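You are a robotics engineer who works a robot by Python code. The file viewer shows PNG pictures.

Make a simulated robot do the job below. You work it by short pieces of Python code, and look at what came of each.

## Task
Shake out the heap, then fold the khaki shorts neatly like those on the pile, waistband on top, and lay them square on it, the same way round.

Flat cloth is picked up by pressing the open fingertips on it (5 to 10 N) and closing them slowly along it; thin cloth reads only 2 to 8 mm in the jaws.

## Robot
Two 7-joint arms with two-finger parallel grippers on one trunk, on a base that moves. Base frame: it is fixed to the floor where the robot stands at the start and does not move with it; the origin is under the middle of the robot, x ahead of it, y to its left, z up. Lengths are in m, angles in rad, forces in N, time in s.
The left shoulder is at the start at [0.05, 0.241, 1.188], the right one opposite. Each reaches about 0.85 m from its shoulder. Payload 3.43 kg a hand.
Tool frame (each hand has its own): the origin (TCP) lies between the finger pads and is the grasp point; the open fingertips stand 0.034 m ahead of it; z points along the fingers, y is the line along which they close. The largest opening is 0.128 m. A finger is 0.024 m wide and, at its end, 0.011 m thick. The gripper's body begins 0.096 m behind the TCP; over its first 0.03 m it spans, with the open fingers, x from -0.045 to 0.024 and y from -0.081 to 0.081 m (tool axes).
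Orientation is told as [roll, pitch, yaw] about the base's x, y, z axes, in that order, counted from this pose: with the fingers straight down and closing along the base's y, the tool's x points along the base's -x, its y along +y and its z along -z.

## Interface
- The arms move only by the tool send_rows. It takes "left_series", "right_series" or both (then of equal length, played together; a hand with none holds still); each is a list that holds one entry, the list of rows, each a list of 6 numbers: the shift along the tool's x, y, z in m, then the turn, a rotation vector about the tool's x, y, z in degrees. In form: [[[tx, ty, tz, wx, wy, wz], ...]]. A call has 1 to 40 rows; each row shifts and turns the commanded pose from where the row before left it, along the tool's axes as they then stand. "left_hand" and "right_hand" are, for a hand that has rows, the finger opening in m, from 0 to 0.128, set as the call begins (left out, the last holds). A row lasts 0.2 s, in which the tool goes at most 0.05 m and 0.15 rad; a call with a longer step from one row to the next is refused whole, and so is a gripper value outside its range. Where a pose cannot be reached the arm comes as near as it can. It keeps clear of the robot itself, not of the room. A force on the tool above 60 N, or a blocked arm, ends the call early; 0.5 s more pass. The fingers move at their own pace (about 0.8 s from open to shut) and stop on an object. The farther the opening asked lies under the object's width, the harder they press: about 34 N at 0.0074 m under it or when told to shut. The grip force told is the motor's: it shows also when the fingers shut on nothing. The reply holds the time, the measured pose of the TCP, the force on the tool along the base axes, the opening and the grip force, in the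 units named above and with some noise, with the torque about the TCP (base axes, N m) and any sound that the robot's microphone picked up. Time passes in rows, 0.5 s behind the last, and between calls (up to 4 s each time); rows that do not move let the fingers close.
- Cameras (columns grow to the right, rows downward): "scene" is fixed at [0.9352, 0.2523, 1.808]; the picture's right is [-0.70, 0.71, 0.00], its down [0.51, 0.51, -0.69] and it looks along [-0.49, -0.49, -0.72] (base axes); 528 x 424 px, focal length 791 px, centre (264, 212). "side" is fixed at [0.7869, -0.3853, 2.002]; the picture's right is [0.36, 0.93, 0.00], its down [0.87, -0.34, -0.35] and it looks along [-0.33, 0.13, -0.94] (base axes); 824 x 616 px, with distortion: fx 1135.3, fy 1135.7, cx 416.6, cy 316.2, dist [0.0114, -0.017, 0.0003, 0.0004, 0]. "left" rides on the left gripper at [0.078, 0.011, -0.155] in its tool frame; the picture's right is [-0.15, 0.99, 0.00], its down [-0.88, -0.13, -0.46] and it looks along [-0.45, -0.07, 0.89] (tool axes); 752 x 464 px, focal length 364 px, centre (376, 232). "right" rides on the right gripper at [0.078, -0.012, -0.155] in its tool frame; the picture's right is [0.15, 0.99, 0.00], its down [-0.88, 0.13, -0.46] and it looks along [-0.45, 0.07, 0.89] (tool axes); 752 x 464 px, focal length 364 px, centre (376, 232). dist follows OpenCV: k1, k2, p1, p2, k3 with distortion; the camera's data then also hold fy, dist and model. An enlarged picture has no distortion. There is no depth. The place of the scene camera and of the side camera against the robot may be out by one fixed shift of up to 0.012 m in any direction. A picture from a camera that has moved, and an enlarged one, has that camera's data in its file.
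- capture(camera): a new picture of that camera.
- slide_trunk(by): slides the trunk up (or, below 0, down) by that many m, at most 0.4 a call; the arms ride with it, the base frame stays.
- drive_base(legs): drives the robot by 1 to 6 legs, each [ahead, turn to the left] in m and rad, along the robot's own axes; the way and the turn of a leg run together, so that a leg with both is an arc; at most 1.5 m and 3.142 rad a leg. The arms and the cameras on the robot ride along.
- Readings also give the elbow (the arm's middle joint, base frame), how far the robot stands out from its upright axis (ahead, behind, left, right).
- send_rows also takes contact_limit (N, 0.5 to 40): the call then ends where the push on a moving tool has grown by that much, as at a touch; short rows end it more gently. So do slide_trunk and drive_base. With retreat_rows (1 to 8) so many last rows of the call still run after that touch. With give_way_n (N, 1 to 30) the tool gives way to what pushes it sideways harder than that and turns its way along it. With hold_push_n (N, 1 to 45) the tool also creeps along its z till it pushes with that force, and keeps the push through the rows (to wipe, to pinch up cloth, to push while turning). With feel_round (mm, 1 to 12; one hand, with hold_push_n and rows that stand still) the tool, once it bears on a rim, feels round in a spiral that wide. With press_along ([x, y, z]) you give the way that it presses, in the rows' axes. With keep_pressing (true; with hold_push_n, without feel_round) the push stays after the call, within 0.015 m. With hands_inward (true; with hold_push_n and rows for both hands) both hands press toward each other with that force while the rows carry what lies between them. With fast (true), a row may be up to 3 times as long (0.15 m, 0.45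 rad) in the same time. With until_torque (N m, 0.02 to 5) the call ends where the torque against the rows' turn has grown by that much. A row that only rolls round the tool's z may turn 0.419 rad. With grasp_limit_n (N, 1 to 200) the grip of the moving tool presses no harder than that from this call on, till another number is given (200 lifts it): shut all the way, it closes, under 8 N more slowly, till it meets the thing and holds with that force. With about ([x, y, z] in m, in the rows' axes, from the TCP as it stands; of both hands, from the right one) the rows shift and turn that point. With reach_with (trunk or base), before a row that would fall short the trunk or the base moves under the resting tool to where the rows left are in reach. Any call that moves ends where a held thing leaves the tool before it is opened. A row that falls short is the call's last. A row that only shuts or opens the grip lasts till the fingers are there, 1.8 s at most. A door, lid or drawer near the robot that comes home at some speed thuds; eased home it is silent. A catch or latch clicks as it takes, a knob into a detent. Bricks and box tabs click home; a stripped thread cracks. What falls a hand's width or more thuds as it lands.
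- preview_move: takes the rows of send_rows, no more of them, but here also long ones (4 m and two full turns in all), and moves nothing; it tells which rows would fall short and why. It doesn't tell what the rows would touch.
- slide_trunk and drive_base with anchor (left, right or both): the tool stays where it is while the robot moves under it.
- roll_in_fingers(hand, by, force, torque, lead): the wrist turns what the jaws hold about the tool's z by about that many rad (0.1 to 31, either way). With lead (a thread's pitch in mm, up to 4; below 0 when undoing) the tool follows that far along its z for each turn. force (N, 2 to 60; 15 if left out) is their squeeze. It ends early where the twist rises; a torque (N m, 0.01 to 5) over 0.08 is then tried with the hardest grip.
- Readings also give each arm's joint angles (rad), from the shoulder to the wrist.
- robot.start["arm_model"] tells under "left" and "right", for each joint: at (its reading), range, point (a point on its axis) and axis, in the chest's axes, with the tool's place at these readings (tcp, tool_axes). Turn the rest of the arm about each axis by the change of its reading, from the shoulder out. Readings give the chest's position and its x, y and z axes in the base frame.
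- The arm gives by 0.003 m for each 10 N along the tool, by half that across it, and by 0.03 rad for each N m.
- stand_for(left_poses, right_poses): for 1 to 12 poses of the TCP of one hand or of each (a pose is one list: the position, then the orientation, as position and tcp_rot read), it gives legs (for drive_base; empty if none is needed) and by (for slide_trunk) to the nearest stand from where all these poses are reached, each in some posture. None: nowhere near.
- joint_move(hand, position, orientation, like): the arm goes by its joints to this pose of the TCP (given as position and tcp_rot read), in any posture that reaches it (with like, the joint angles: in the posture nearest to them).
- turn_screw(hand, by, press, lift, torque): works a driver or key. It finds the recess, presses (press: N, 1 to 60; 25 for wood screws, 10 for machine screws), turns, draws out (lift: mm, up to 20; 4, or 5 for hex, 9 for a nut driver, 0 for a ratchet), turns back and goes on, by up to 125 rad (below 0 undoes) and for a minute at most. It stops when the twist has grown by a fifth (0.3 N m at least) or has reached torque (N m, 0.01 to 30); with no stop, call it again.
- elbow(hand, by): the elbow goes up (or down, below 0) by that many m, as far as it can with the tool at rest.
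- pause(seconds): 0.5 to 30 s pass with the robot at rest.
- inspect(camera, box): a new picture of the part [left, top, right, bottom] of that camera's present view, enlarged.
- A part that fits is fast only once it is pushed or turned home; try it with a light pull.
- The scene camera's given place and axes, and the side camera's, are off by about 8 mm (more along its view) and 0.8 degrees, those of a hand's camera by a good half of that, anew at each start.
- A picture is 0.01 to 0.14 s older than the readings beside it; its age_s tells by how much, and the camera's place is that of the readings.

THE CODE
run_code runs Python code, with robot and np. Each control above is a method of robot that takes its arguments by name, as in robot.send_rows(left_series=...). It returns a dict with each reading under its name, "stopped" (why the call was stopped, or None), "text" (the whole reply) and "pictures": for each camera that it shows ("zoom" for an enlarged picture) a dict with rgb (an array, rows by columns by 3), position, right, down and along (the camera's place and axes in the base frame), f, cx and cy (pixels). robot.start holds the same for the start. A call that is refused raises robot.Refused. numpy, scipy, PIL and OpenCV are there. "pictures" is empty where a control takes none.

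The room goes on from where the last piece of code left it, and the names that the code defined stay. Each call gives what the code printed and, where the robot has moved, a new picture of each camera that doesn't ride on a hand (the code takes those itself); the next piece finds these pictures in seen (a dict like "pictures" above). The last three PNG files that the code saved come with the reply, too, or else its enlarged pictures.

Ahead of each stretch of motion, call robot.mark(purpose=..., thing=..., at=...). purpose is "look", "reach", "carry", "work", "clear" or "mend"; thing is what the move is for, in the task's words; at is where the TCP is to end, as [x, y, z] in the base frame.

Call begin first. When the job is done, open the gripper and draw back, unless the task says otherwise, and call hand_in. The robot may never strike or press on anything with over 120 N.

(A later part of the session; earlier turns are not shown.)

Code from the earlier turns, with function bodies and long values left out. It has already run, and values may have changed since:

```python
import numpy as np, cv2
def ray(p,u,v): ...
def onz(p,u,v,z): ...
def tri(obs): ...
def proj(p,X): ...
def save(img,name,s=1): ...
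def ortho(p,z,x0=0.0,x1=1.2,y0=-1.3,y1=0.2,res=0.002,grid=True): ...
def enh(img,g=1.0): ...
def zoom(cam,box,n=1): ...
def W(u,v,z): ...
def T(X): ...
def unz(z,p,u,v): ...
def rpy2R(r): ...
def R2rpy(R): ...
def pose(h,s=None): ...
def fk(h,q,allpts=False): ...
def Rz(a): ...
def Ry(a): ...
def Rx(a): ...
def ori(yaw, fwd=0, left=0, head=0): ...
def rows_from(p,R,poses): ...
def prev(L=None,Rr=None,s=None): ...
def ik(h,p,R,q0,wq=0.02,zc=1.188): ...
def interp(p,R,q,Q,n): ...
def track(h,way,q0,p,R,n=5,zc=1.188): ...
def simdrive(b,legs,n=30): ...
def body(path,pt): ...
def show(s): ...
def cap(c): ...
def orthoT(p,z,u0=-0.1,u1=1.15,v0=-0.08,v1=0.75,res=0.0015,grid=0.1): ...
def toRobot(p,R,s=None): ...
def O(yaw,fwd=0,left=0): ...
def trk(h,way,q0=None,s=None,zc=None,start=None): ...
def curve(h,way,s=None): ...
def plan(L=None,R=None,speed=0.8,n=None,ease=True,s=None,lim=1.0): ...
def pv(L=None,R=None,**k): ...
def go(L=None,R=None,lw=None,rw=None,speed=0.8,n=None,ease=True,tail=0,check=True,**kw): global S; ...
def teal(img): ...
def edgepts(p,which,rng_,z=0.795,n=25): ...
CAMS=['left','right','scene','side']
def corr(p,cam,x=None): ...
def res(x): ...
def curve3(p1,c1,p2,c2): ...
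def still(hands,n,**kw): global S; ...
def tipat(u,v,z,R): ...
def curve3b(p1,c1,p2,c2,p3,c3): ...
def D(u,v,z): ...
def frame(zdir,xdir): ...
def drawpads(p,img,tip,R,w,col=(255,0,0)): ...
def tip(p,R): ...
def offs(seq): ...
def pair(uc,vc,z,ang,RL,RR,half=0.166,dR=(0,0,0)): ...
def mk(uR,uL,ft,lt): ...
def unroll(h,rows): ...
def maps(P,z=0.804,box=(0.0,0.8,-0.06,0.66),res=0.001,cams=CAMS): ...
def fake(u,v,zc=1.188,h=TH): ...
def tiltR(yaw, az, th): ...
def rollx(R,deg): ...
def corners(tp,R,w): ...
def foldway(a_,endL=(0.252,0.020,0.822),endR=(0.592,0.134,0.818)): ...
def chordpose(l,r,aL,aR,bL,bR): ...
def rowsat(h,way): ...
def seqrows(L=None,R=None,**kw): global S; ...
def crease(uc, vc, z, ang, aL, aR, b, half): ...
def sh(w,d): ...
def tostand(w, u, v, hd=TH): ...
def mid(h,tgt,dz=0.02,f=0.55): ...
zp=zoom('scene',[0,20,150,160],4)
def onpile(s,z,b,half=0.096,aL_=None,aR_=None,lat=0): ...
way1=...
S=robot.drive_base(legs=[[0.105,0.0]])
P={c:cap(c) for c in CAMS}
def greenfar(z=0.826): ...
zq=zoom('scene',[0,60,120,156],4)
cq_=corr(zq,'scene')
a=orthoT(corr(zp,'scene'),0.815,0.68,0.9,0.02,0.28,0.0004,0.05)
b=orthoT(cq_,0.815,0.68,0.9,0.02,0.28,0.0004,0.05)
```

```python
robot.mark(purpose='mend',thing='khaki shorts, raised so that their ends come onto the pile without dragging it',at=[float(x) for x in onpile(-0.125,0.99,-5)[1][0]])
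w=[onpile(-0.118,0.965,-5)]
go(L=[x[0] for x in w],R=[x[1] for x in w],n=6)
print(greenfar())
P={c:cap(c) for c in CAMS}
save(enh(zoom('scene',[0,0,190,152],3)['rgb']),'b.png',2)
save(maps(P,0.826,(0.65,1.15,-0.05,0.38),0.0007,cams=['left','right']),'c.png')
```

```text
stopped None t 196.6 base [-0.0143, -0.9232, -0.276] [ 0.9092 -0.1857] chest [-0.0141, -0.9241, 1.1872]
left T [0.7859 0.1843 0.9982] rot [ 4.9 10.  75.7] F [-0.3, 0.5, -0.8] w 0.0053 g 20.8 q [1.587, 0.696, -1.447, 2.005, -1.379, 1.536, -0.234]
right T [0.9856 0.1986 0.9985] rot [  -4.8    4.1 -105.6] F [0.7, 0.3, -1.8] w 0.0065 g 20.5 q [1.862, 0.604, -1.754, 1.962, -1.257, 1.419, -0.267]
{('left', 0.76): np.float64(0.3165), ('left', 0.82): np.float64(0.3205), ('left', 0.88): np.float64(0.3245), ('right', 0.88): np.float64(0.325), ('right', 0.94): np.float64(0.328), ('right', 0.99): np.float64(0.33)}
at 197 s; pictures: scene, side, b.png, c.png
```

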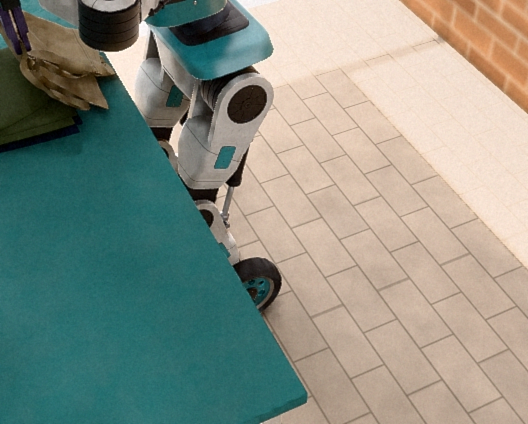

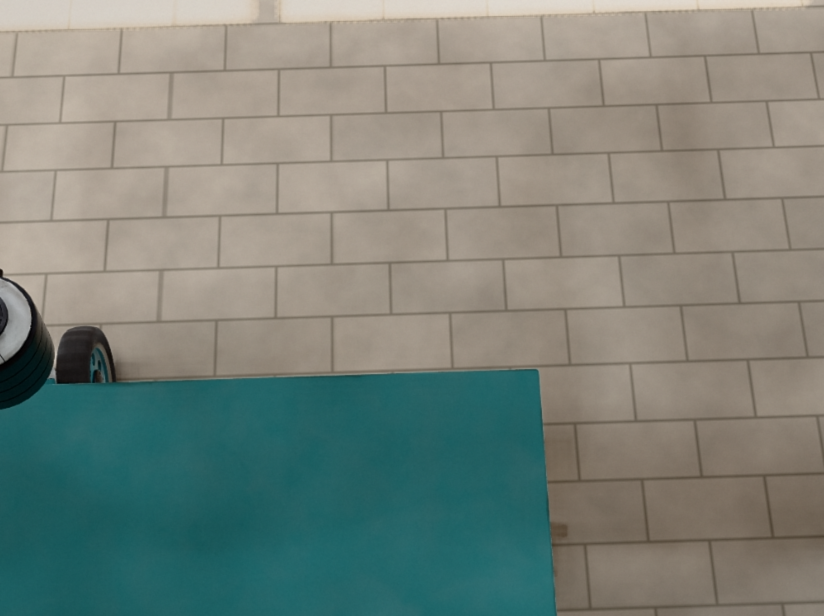

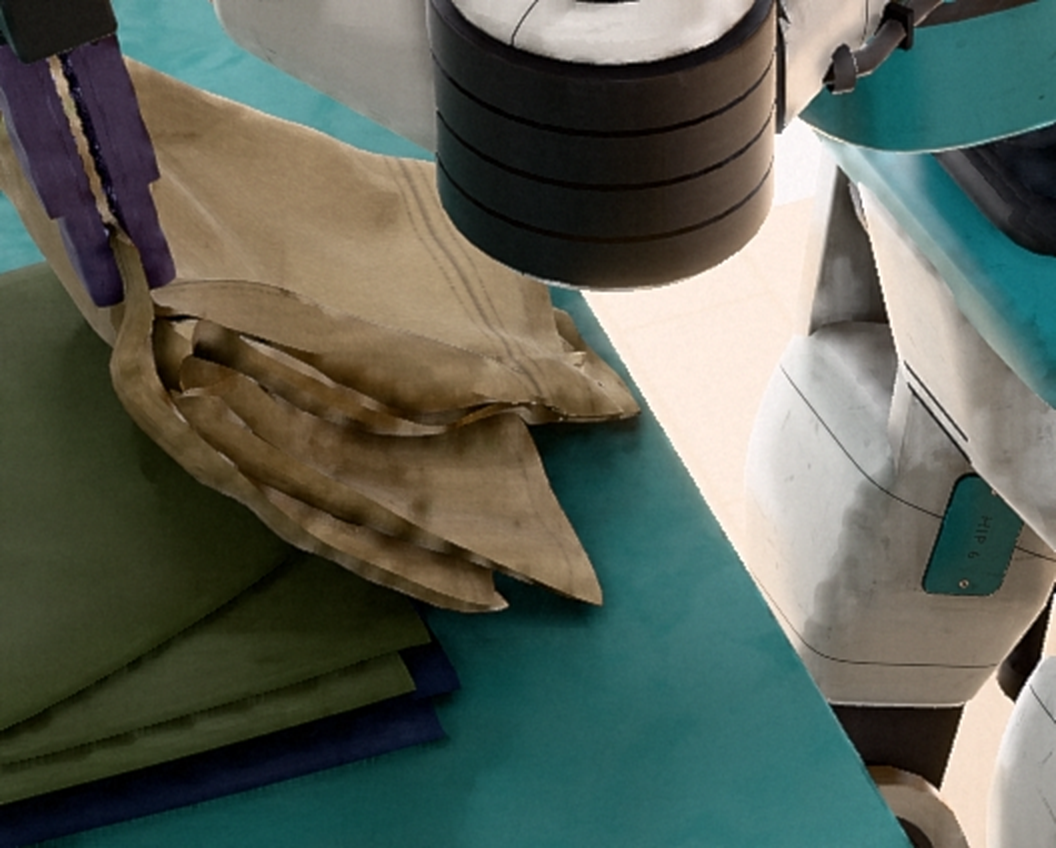

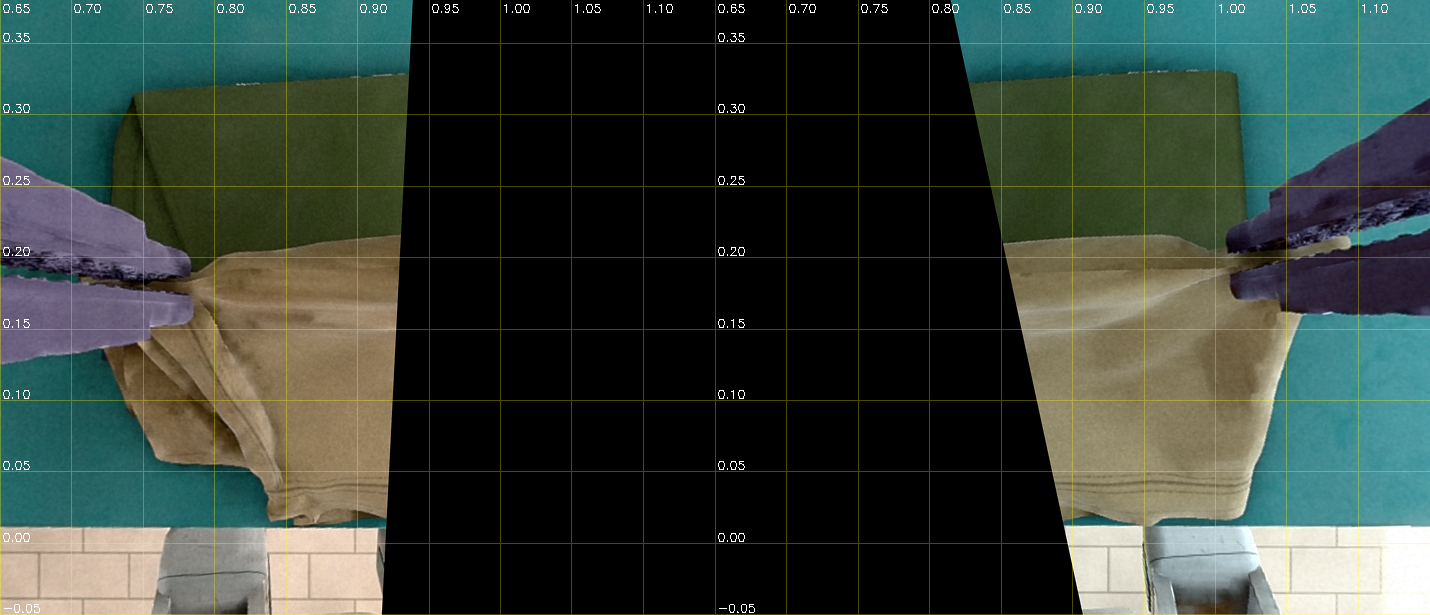

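```python
w=[onpile(-0.094,0.972,-7)]
go(L=[x[0] for x in w],R=[x[1] for x in w],n=7)
print(greenfar())
P={c:cap(c) for c in CAMS}
save(enh(zoom('scene',[0,0,190,152],3)['rgb']),'b.png',2)
save(maps(P,0.83,(0.65,1.15,-0.05,0.38),0.0007,cams=['left','right']),'c.png')
```

```text
stopped None t 198.7 base [-0.0143, -0.9232, -0.276] [ 0.9092 -0.1857] chest [-0.0142, -0.9242, 1.1872]
left T [0.7836 0.2087 1.0045] rot [ 7.2 10.  76. ] F [0.2, 0.5, -0.3] w 0.0053 g 20.9 q [1.588, 0.658, -1.44, 1.869, -1.342, 1.576, -0.319]
right T [0.9827 0.2242 1.006 ] rot [  -7.2    3.7 -105.4] F [-0.6, 0.1, -1.5] w 0.0065 g 20.1 q [1.845, 0.557, -1.742, 1.81, -1.208, 1.478, -0.37]
{('left', 0.76): np.float64(0.3175), ('left', 0.82): np.float64(0.3205), ('left', 0.88): np.float64(0.3255), ('right', 0.88): np.float64(0.3255), ('right', 0.94): np.float64(0.329), ('right', 0.99): np.float64(0.331)}
at 199 s; pictures: scene, side, b.png, c.png
```

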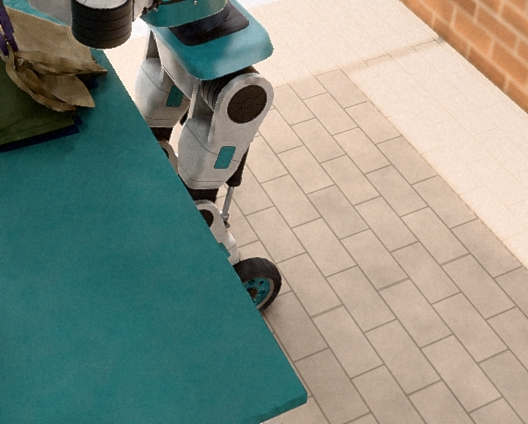

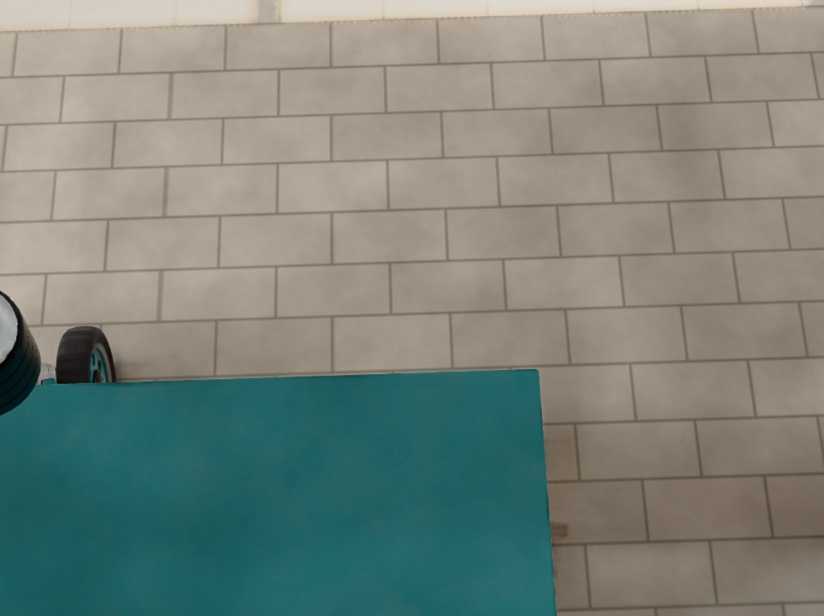

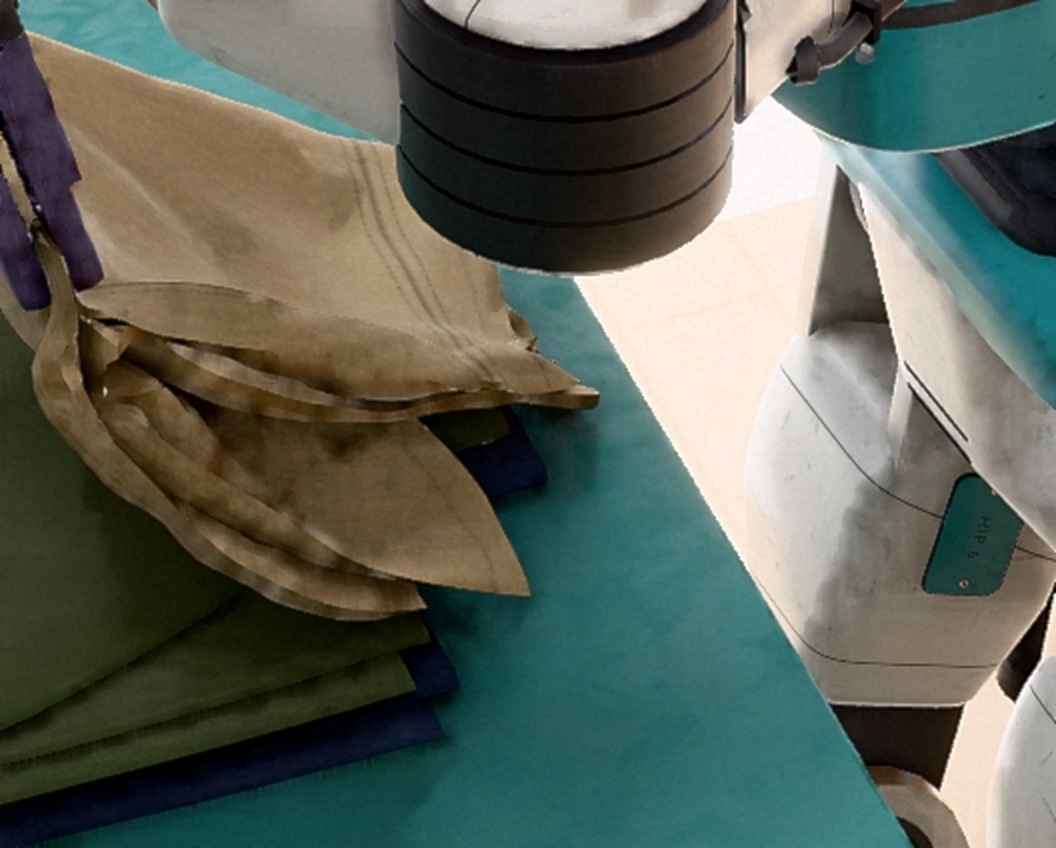

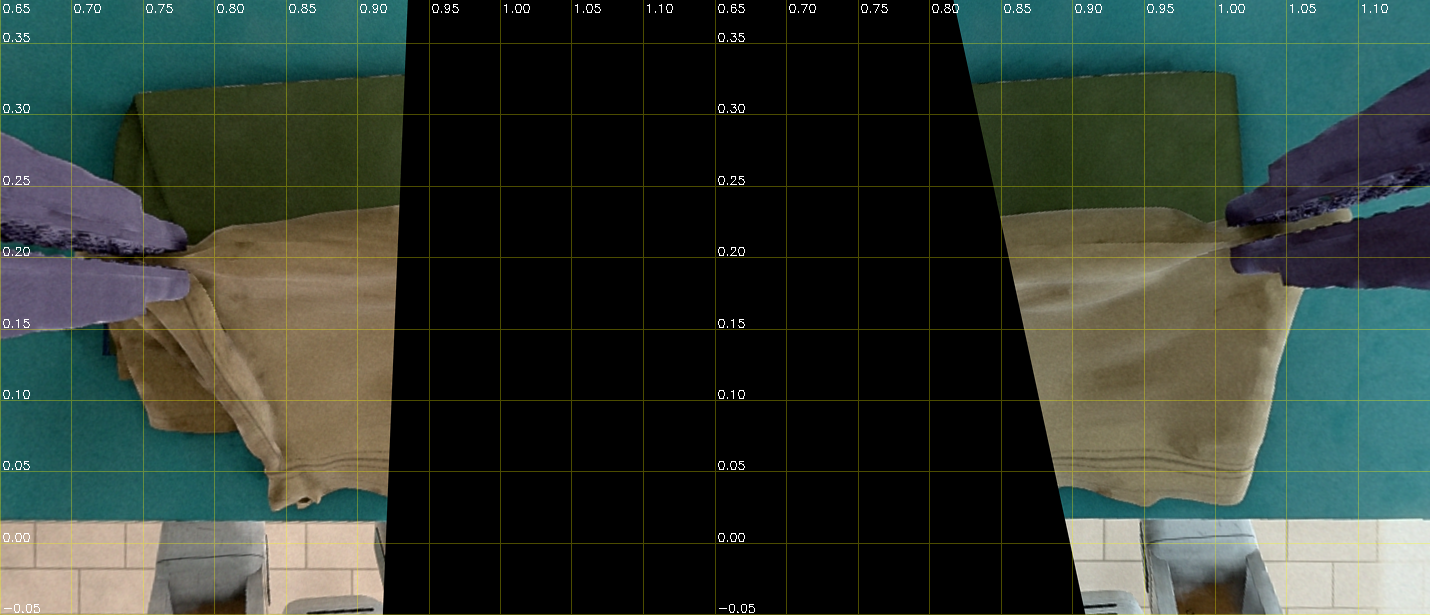

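```python
PA=3.9
robot.mark(purpose='carry',thing='khaki shorts, crease down onto the far edge of the pile',at=[float(x) for x in onpile(-0.018,0.852,-28)[1][0]])
w=[onpile(-0.076,0.966,-10),onpile(-0.050,0.93,-17),onpile(-0.030,0.888,-23),onpile(-0.020,0.858,-28)]
go(L=[x[0] for x in w],R=[x[1] for x in w],n=16)
print(greenfar())
P={c:cap(c) for c in CAMS}
save(np.vstack([P['left']['rgb'],P['right']['rgb']]),'a.png',1.3)
save(enh(zoom('scene',[0,0,190,152],3)['rgb']),'b.png',2)
save(maps(P,0.842,(0.65,1.15,-0.05,0.38),0.0007,cams=['left','right']),'c.png')
```

```text
stopped None t 202.4 base [-0.0143, -0.9232, -0.276] [ 0.9092 -0.1857] chest [-0.0143, -0.9241, 1.1872]
left T [0.777  0.2949 0.888 ] rot [28.   8.5 79.1] F [0.3, 0.4, 1.3] w 0.0053 g 21.1 q [1.382, 0.286, -1.529, 0.941, -1.278, 1.724, -0.853]
right T [0.978  0.3097 0.8876] rot [ -28.     3.5 -107.8] F [0.8, 0.7, 0.3] w 0.0065 g 19.7 q [1.497, 0.187, -1.794, 0.853, -1.115, 1.693, -0.909]
{('left', 0.76): np.float64(0.319), ('left', 0.82): np.float64(0.323), ('left', 0.88): np.float64(0.327), ('right', 0.88): np.float64(0.328), ('right', 0.94): np.float64(0.3315), ('right', 0.99): np.float64(0.332)}
at 202 s; pictures: scene, side, a.png, b.png, c.png
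```

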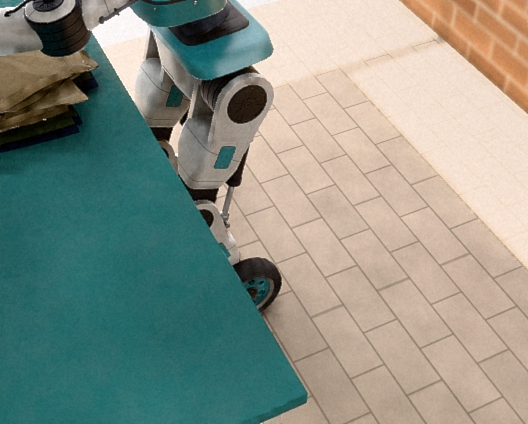

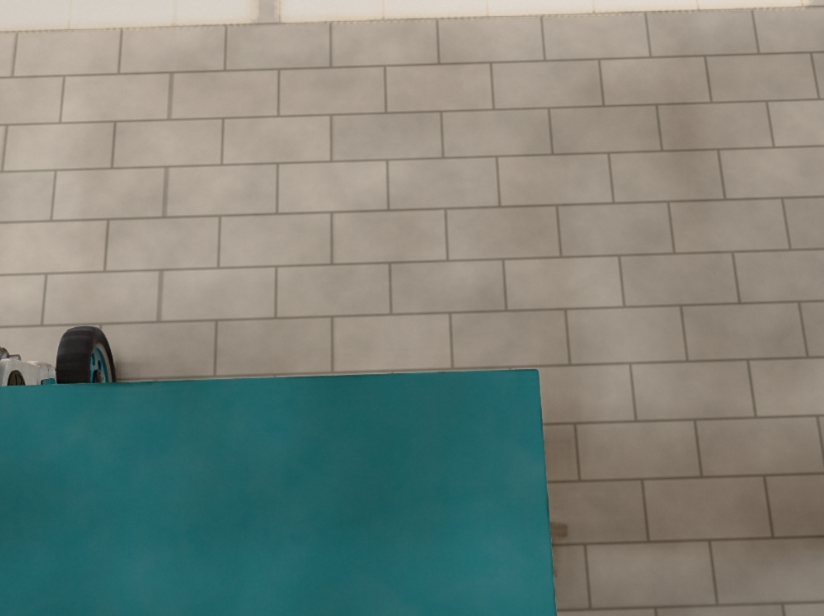

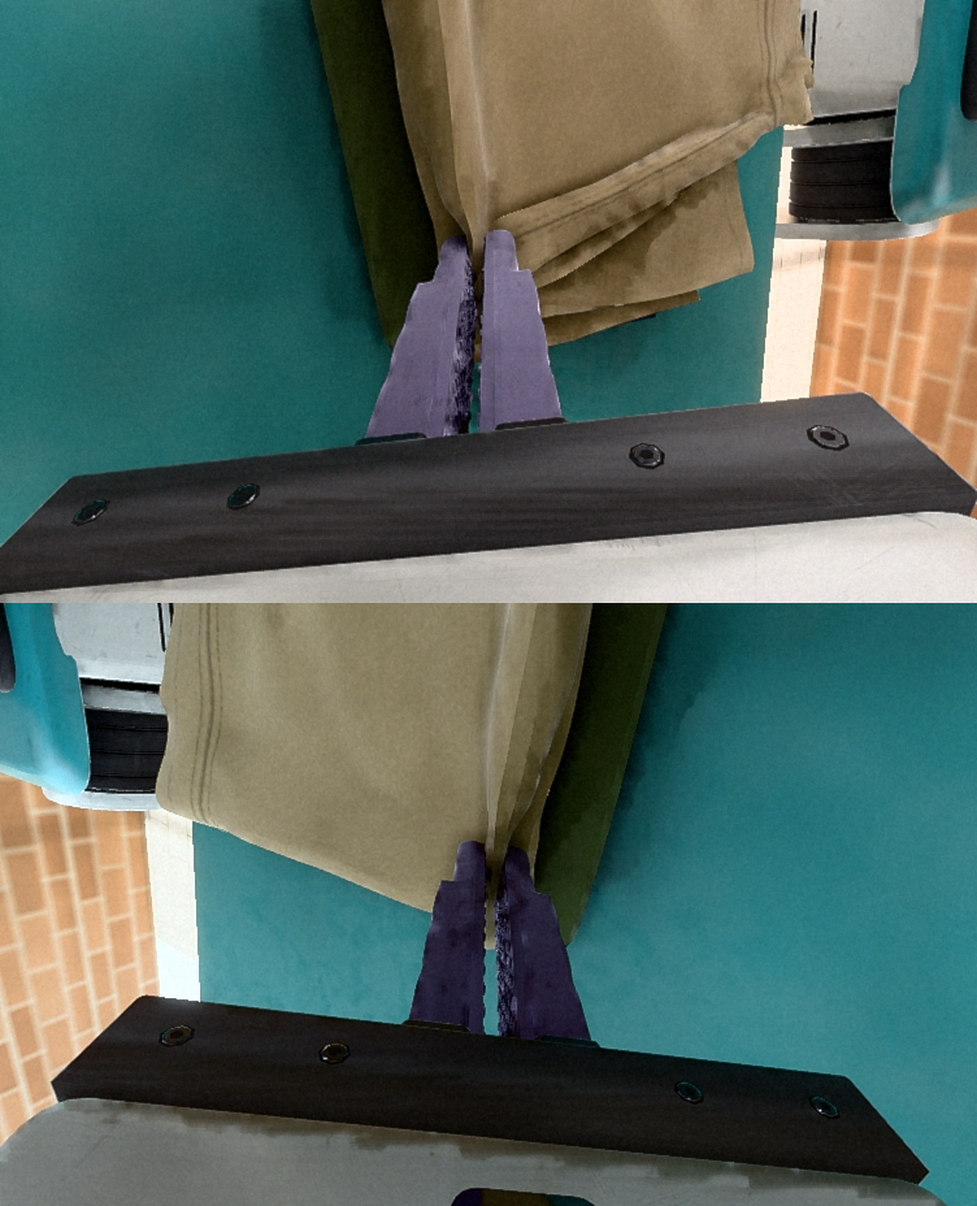

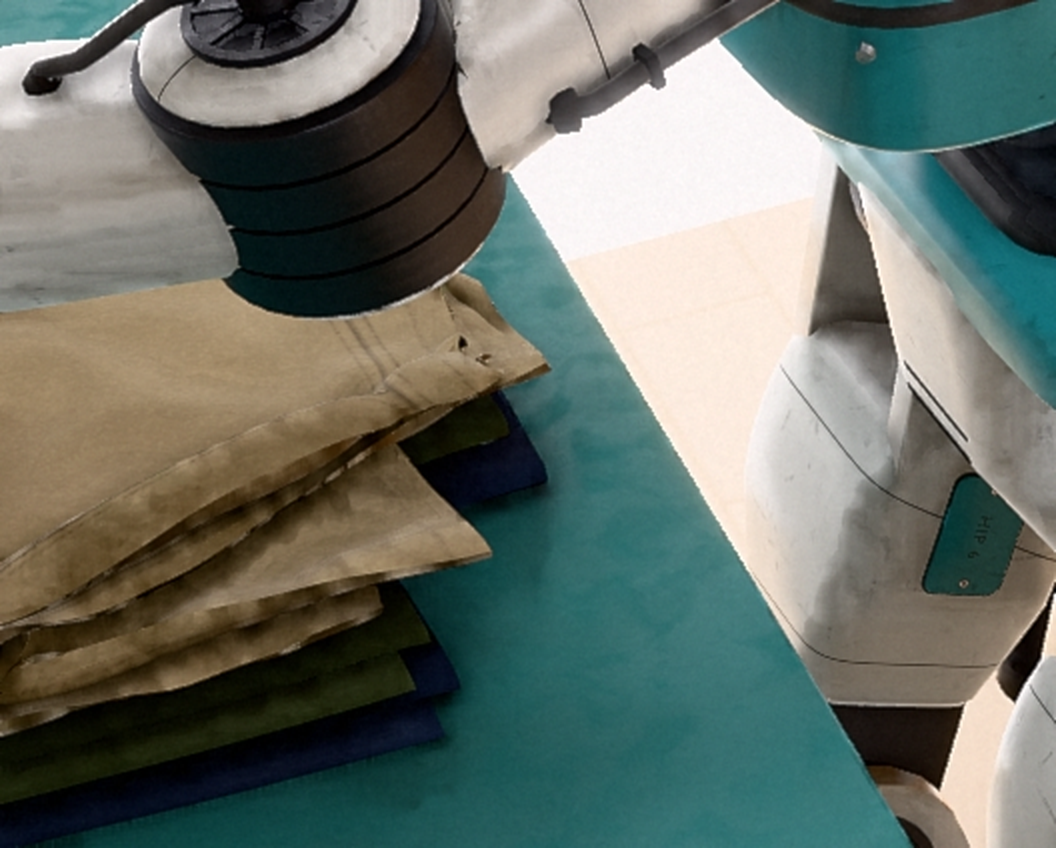

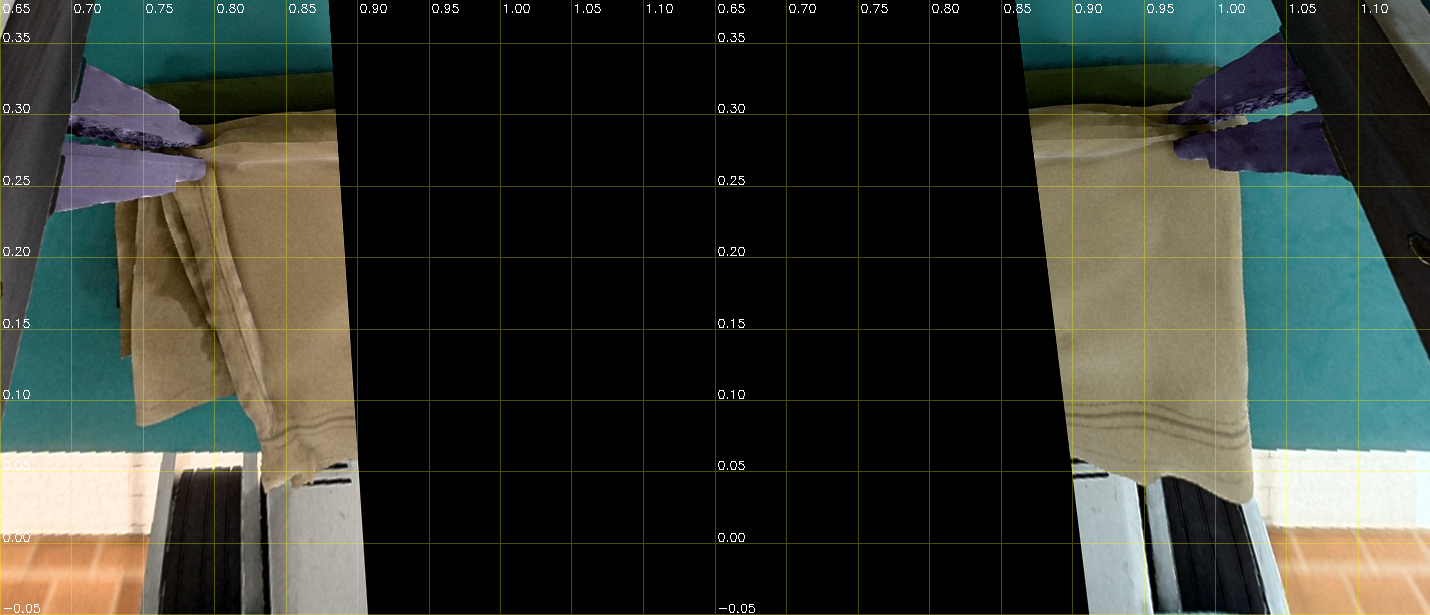

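```python
robot.mark(purpose='clear',thing='khaki shorts on the pile',at=[float(x) for x in onpile(0.035,0.93,-12)[1][0]])
w=[onpile(-0.018,0.853,-28),onpile(-0.018,0.853,-28),onpile(-0.018,0.853,-28),onpile(-0.013,0.856,-27),onpile(-0.003,0.860,-25),onpile(0.008,0.863,-22),onpile(0.019,0.866,-19),onpile(0.030,0.871,-16),onpile(0.038,0.884,-13),onpile(0.040,0.905,-10),onpile(0.036,0.925,-8)]
seqrows(L=[x[0] for x in w],R=[x[1] for x in w],left_hand=0.026,right_hand=0.026)
print(greenfar())
P={c:cap(c) for c in CAMS}
save(np.vstack([P['left']['rgb'],P['right']['rgb']]),'a.png',1.3)
save(enh(zoom('scene',[0,0,190,152],3)['rgb']),'b.png',2)
save(maps(P,0.845,(0.65,1.15,-0.05,0.38),0.0007,cams=['left','right']),'c.png')
```

```text
stopped None t 205.2 base [-0.0143, -0.9232, -0.276] [ 0.9092 -0.1857] chest [-0.014, -0.9241, 1.188]
left T [0.7727 0.3407 0.9579] rot [ 8.5  9.8 76.2] F [0.5, 1.1, 0.3] w 0.0255 g 0.1 q [1.541, 0.407, -1.518, 1.203, -1.386, 1.574, -0.749]
right T [0.9737 0.3537 0.9589] rot [  -8.1    4.1 -105.9] F [0.4, 0.7, 0.4] w 0.0262 g 0.1 q [1.71, 0.312, -1.81, 1.157, -1.216, 1.492, -0.775]
{('left', 0.76): np.float64(0.3185), ('left', 0.82): np.float64(0.3235), ('left', 0.88): np.float64(0.327), ('right', 0.88): np.float64(0.3275), ('right', 0.94): np.float64(0.331), ('right', 0.99): np.float64(0.3315)}
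at 205 s; pictures: scene, side, a.png, b.png, c.png
```

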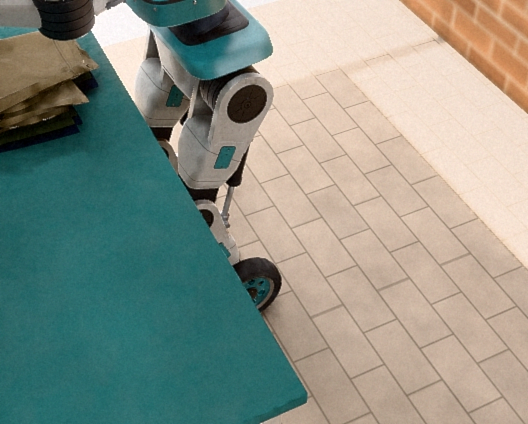

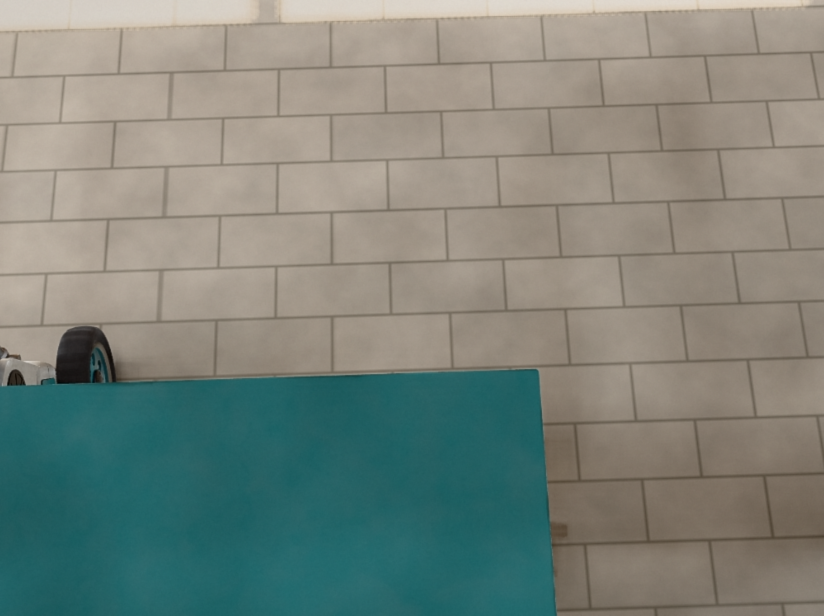

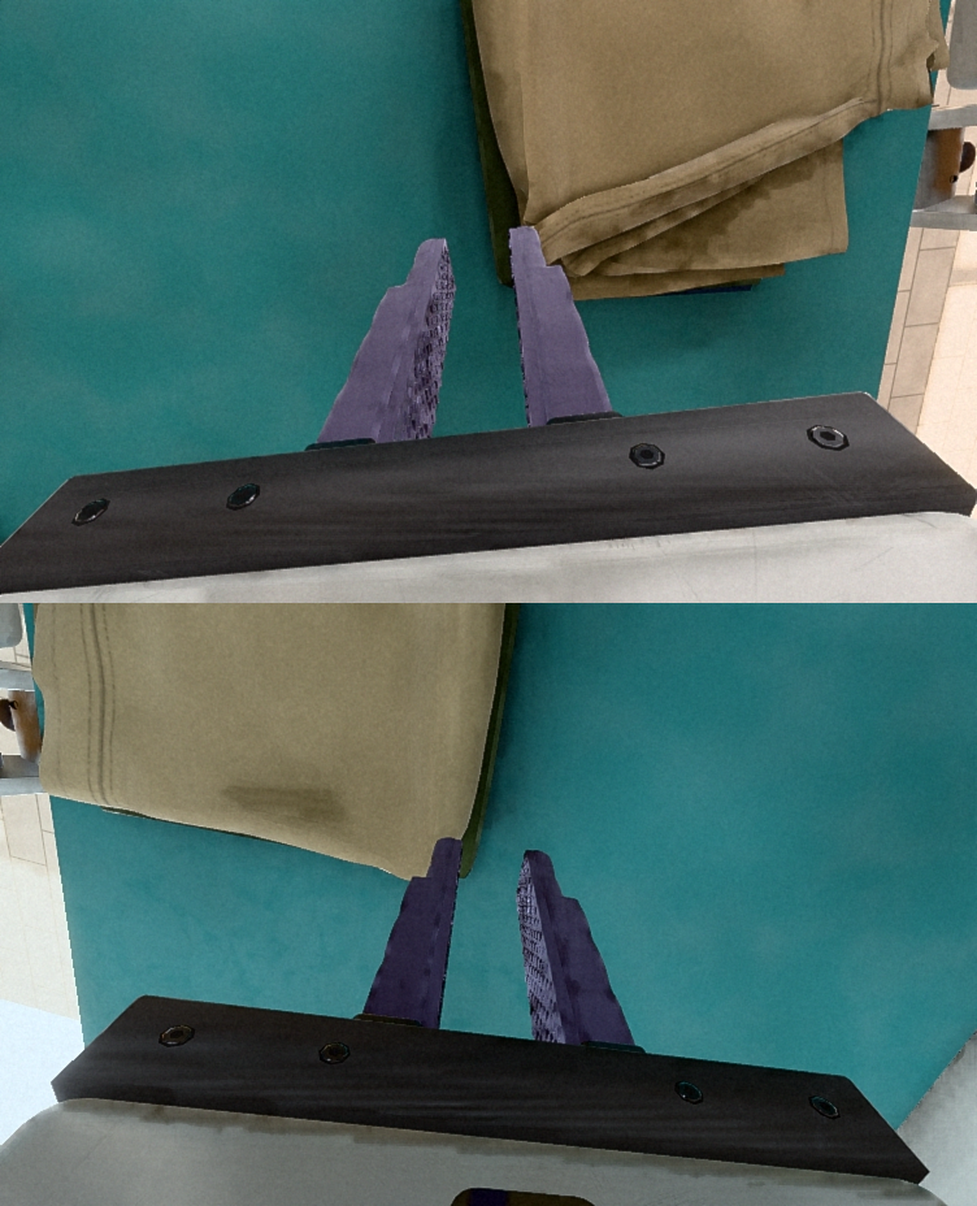

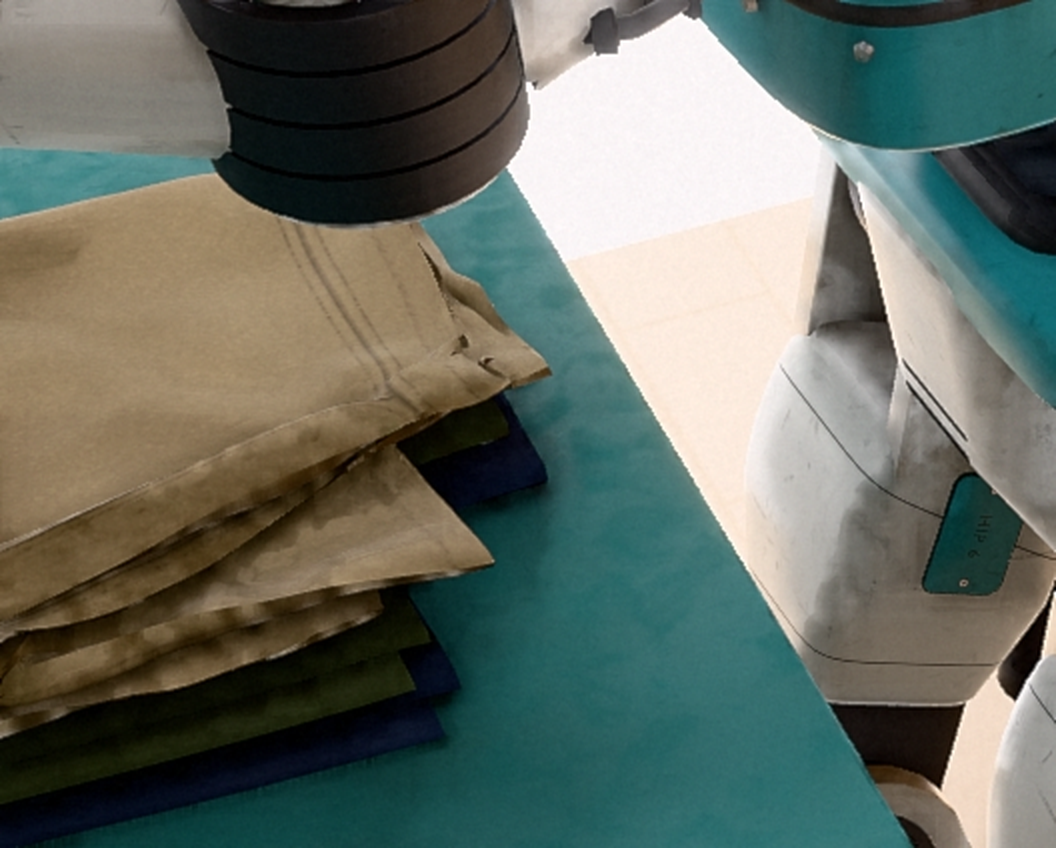

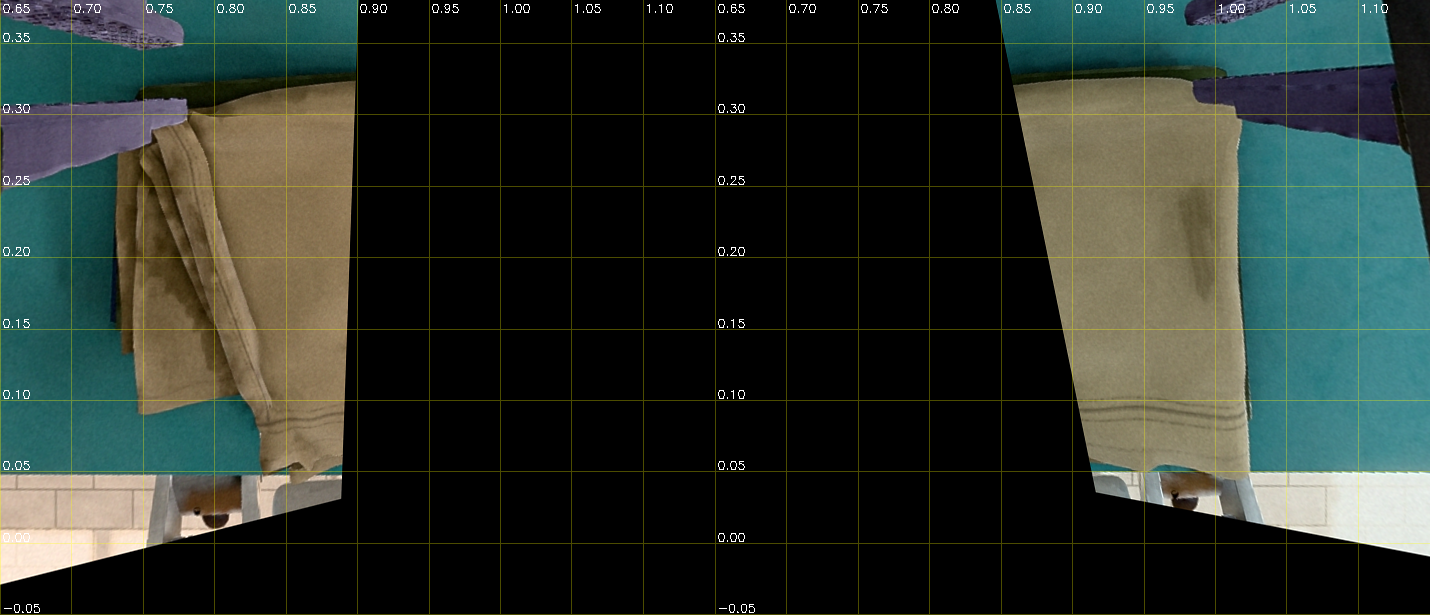

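```python
zL2=zoom('left',[360,0,752,260],3);zS2=zoom('scene',[0,20,130,156],4);zR2=zoom('right',[0,0,420,260],3)
save(enh(zL2['rgb']),'a.png',1.8);save(enh(zS2['rgb']),'b.png',2.2);save(enh(zR2['rgb']),'c.png',1.5)
P20=P
```

```text
at 205 s; pictures: a.png, b.png, c.png
```

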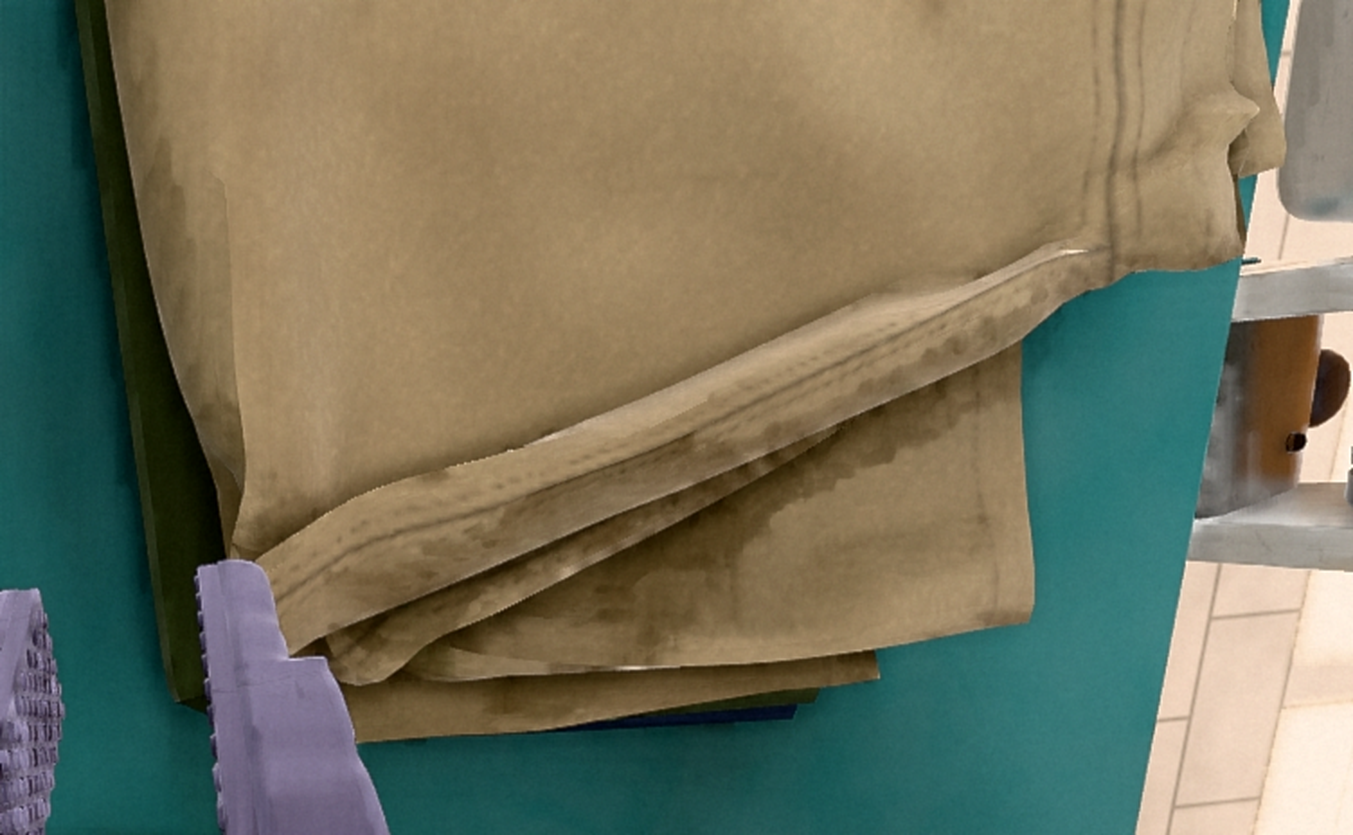

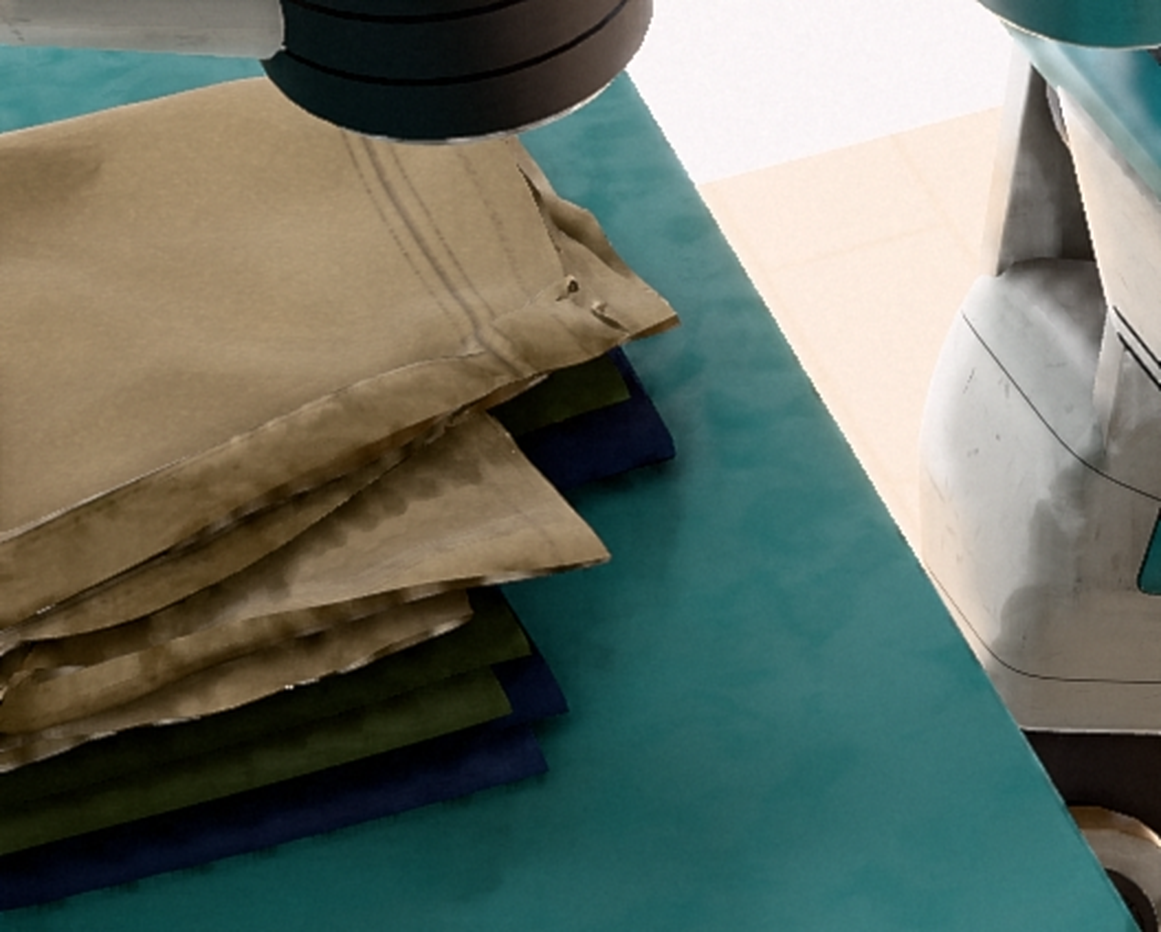

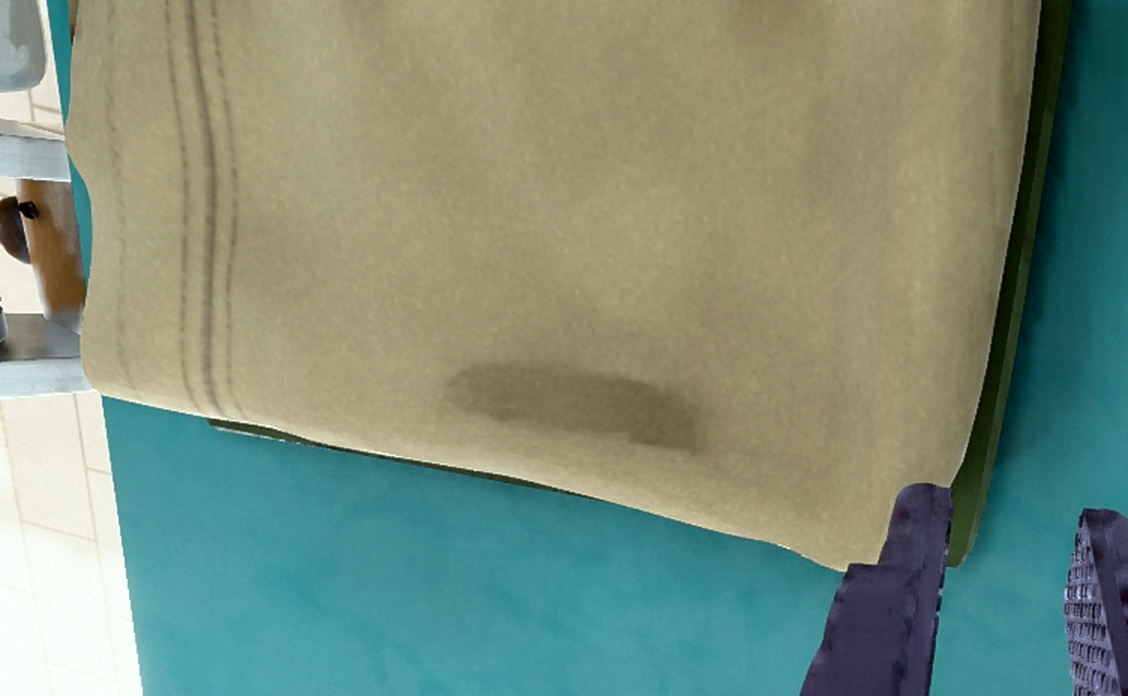

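```python
cL,cS,cR=corr(zL2,'left'),corr(zS2,'scene'),corr(zR2,'right')
for nm,a,b in (('lower leg corner',(1032,618),(609,558)),('bottom leg corner',(878,678),(470,615)),('upper waist corner',(1243,252),(632,335)),('lower waist corner',(1283,165),(679,320)),('band seam at rim',(1110,250),(478,345)),('green leg',(815,700),(510,712)),('navy leg',(795,716),(548,768))):
    X,r=tri([(cL,a[0]/1.8,a[1]/1.8),(cS,b[0]/2.2,b[1]/2.2)]);print(nm,np.round(T(X),4),np.round(r[0],4))
```

```text
lower leg corner [0.746  0.0863 0.8391] 0.0012
bottom leg corner [0.7344 0.1303 0.8416] 0.0005
upper waist corner [0.8345 0.0508 0.847 ] 0.0004
lower waist corner [0.8546 0.0315 0.8345] 0.0013
band seam at rim [0.8364 0.0956 0.8564] 0.0002
green leg [0.7215 0.1275 0.8146] 0.0003
navy leg [0.7121 0.122  0.799 ] 0.0003
at 205 s; pictures: none, as the robot has not moved
```

```python
ridgeL=np.array([(1060,243),(960,290),(860,300),(700,375),(540,440),(400,485),(330,510)])/1.8
ridgeS=np.array([(478,345),(400,372),(340,385),(280,420),(200,455),(100,495),(0,540)])/2.2
print('rim top');curve3(cL,ridgeL,cS,ridgeS)
outL=np.array([(1060,305),(950,370),(800,440),(650,505),(500,565),(400,605)])/1.8
outS=np.array([(540,375),(470,405),(380,450),(280,495),(180,545),(80,590),(0,630)])/2.2
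print('rim outer');curve3(cL,outL,cS,outS)
# band seam height across, from right hand camera and scene
print('band');curve3(cR,np.array([(197,20),(207,100),(212,200),(208,300),(210,380)])/1.5,cS,np.array([(358,135),(375,185),(410,240),(450,290),(475,325)])/2.2)
# dense stereo between the two hand cameras at a few points
pl_,pr_=corr(zL2,'left'),corr(zR2,'right')
X,r=tri([(cR,100/1.5,392/1.5),(corr(P20['right'],'right'),0,0)]) if False else (None,None)
for z in (0.84,0.85,0.86): print(z,'fold waist corner',T(onz(cR,90/1.5,385/1.5,z)),'green corner',T(onz(cR,208/1.5,420/1.5,0.822)),'far right',T(onz(cR,850/1.5,568/1.5,z)))
```

```text
rim top
[0.8389 0.1054 0.8535] 0.0001 14
[0.8298 0.1347 0.8597] 0.0 60
[0.8293 0.1552 0.8547] 0.0001 96
[0.8154 0.195  0.8579] 0.0001 146
[0.8039 0.2335 0.8598] 0.0001 188
[0.7978 0.2539 0.8577] 0.0111 199
[0.7939 0.2622 0.8585] 0.0193 199
rim outer
[0.8254 0.0961 0.8458] 0.0001 22
[0.8122 0.1258 0.849 ] 0.0 57
[0.7987 0.1646 0.8513] 0.0 98
[0.7863 0.2023 0.8519] 0.0002 138
[0.7752 0.2396 0.8525] 0.0002 182
[0.7684 0.2577 0.8522] 0.0059 199
band
[0.909  0.0967 0.847 ] 0.0 102
[0.9284 0.0978 0.8472] 0.0 72
[0.9547 0.0975 0.8483] 0.0 27
[0.9836 0.0923 0.8428] 0.0033 0
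[1.0096 0.0857 0.8312] 0.0085 0
0.84 fold waist corner [1.0239 0.0407 0.84  ] green corner [1.0331 0.0636 0.822 ] far right [1.0187 0.2968 0.84  ]
0.85 fold waist corner [1.0197 0.0519 0.85  ] green corner [1.0331 0.0636 0.822 ] far right [1.0146 0.299  0.85  ]
0.86 fold waist corner [1.0154 0.0632 0.86  ] green corner [1.0331 0.0636 0.822 ] far right [1.0106 0.3011 0.86  ]
at 205 s; pictures: none, as the robot has not moved
```

```python
w=[onpile(-0.02,0.99,0,half=0.125,aL_=20,aR_=17),onpile(-0.15,1.06,5,half=0.20,aL_=42,aR_=42)]
robot.mark(purpose='clear',thing='hands away from the pile',at=[float(x) for x in w[-1][1][0]])
go(L=[x[0] for x in w],R=[x[1] for x in w],lw=0.10,rw=0.10,speed=0.8)
P={c:cap(c) for c in CAMS}
save(np.vstack([P['left']['rgb'],P['right']['rgb']]),'a.png',1.3)
save(enh(zoom('scene',[0,0,190,152],3)['rgb']),'b.png',2)
save(maps(P,0.845,(0.65,1.15,-0.05,0.38),0.0007,cams=['left','right']),'c.png')
```

```text
stopped None t 207.2 base [-0.0143, -0.9232, -0.276] [ 0.9092 -0.1857] chest [-0.0139, -0.9242, 1.188]
left T [0.6673 0.14   1.0846] rot [-7.1 41.8 69.4] F [-0.2, 0.0, 2.0] w 0.0996 g 0.0 q [1.421, 1.52, -1.155, 2.192, -0.899, 1.26, -0.944]
right T [1.1111 0.1689 1.0846] rot [   7.    42.1 -101.3] F [-0.1, 0.5, 0.8] w 0.0999 g 0.1 q [1.77, 1.524, -1.517, 2.185, -0.883, 1.246, -0.963]
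at 207 s; pictures: scene, side, a.png, b.png, c.png
```

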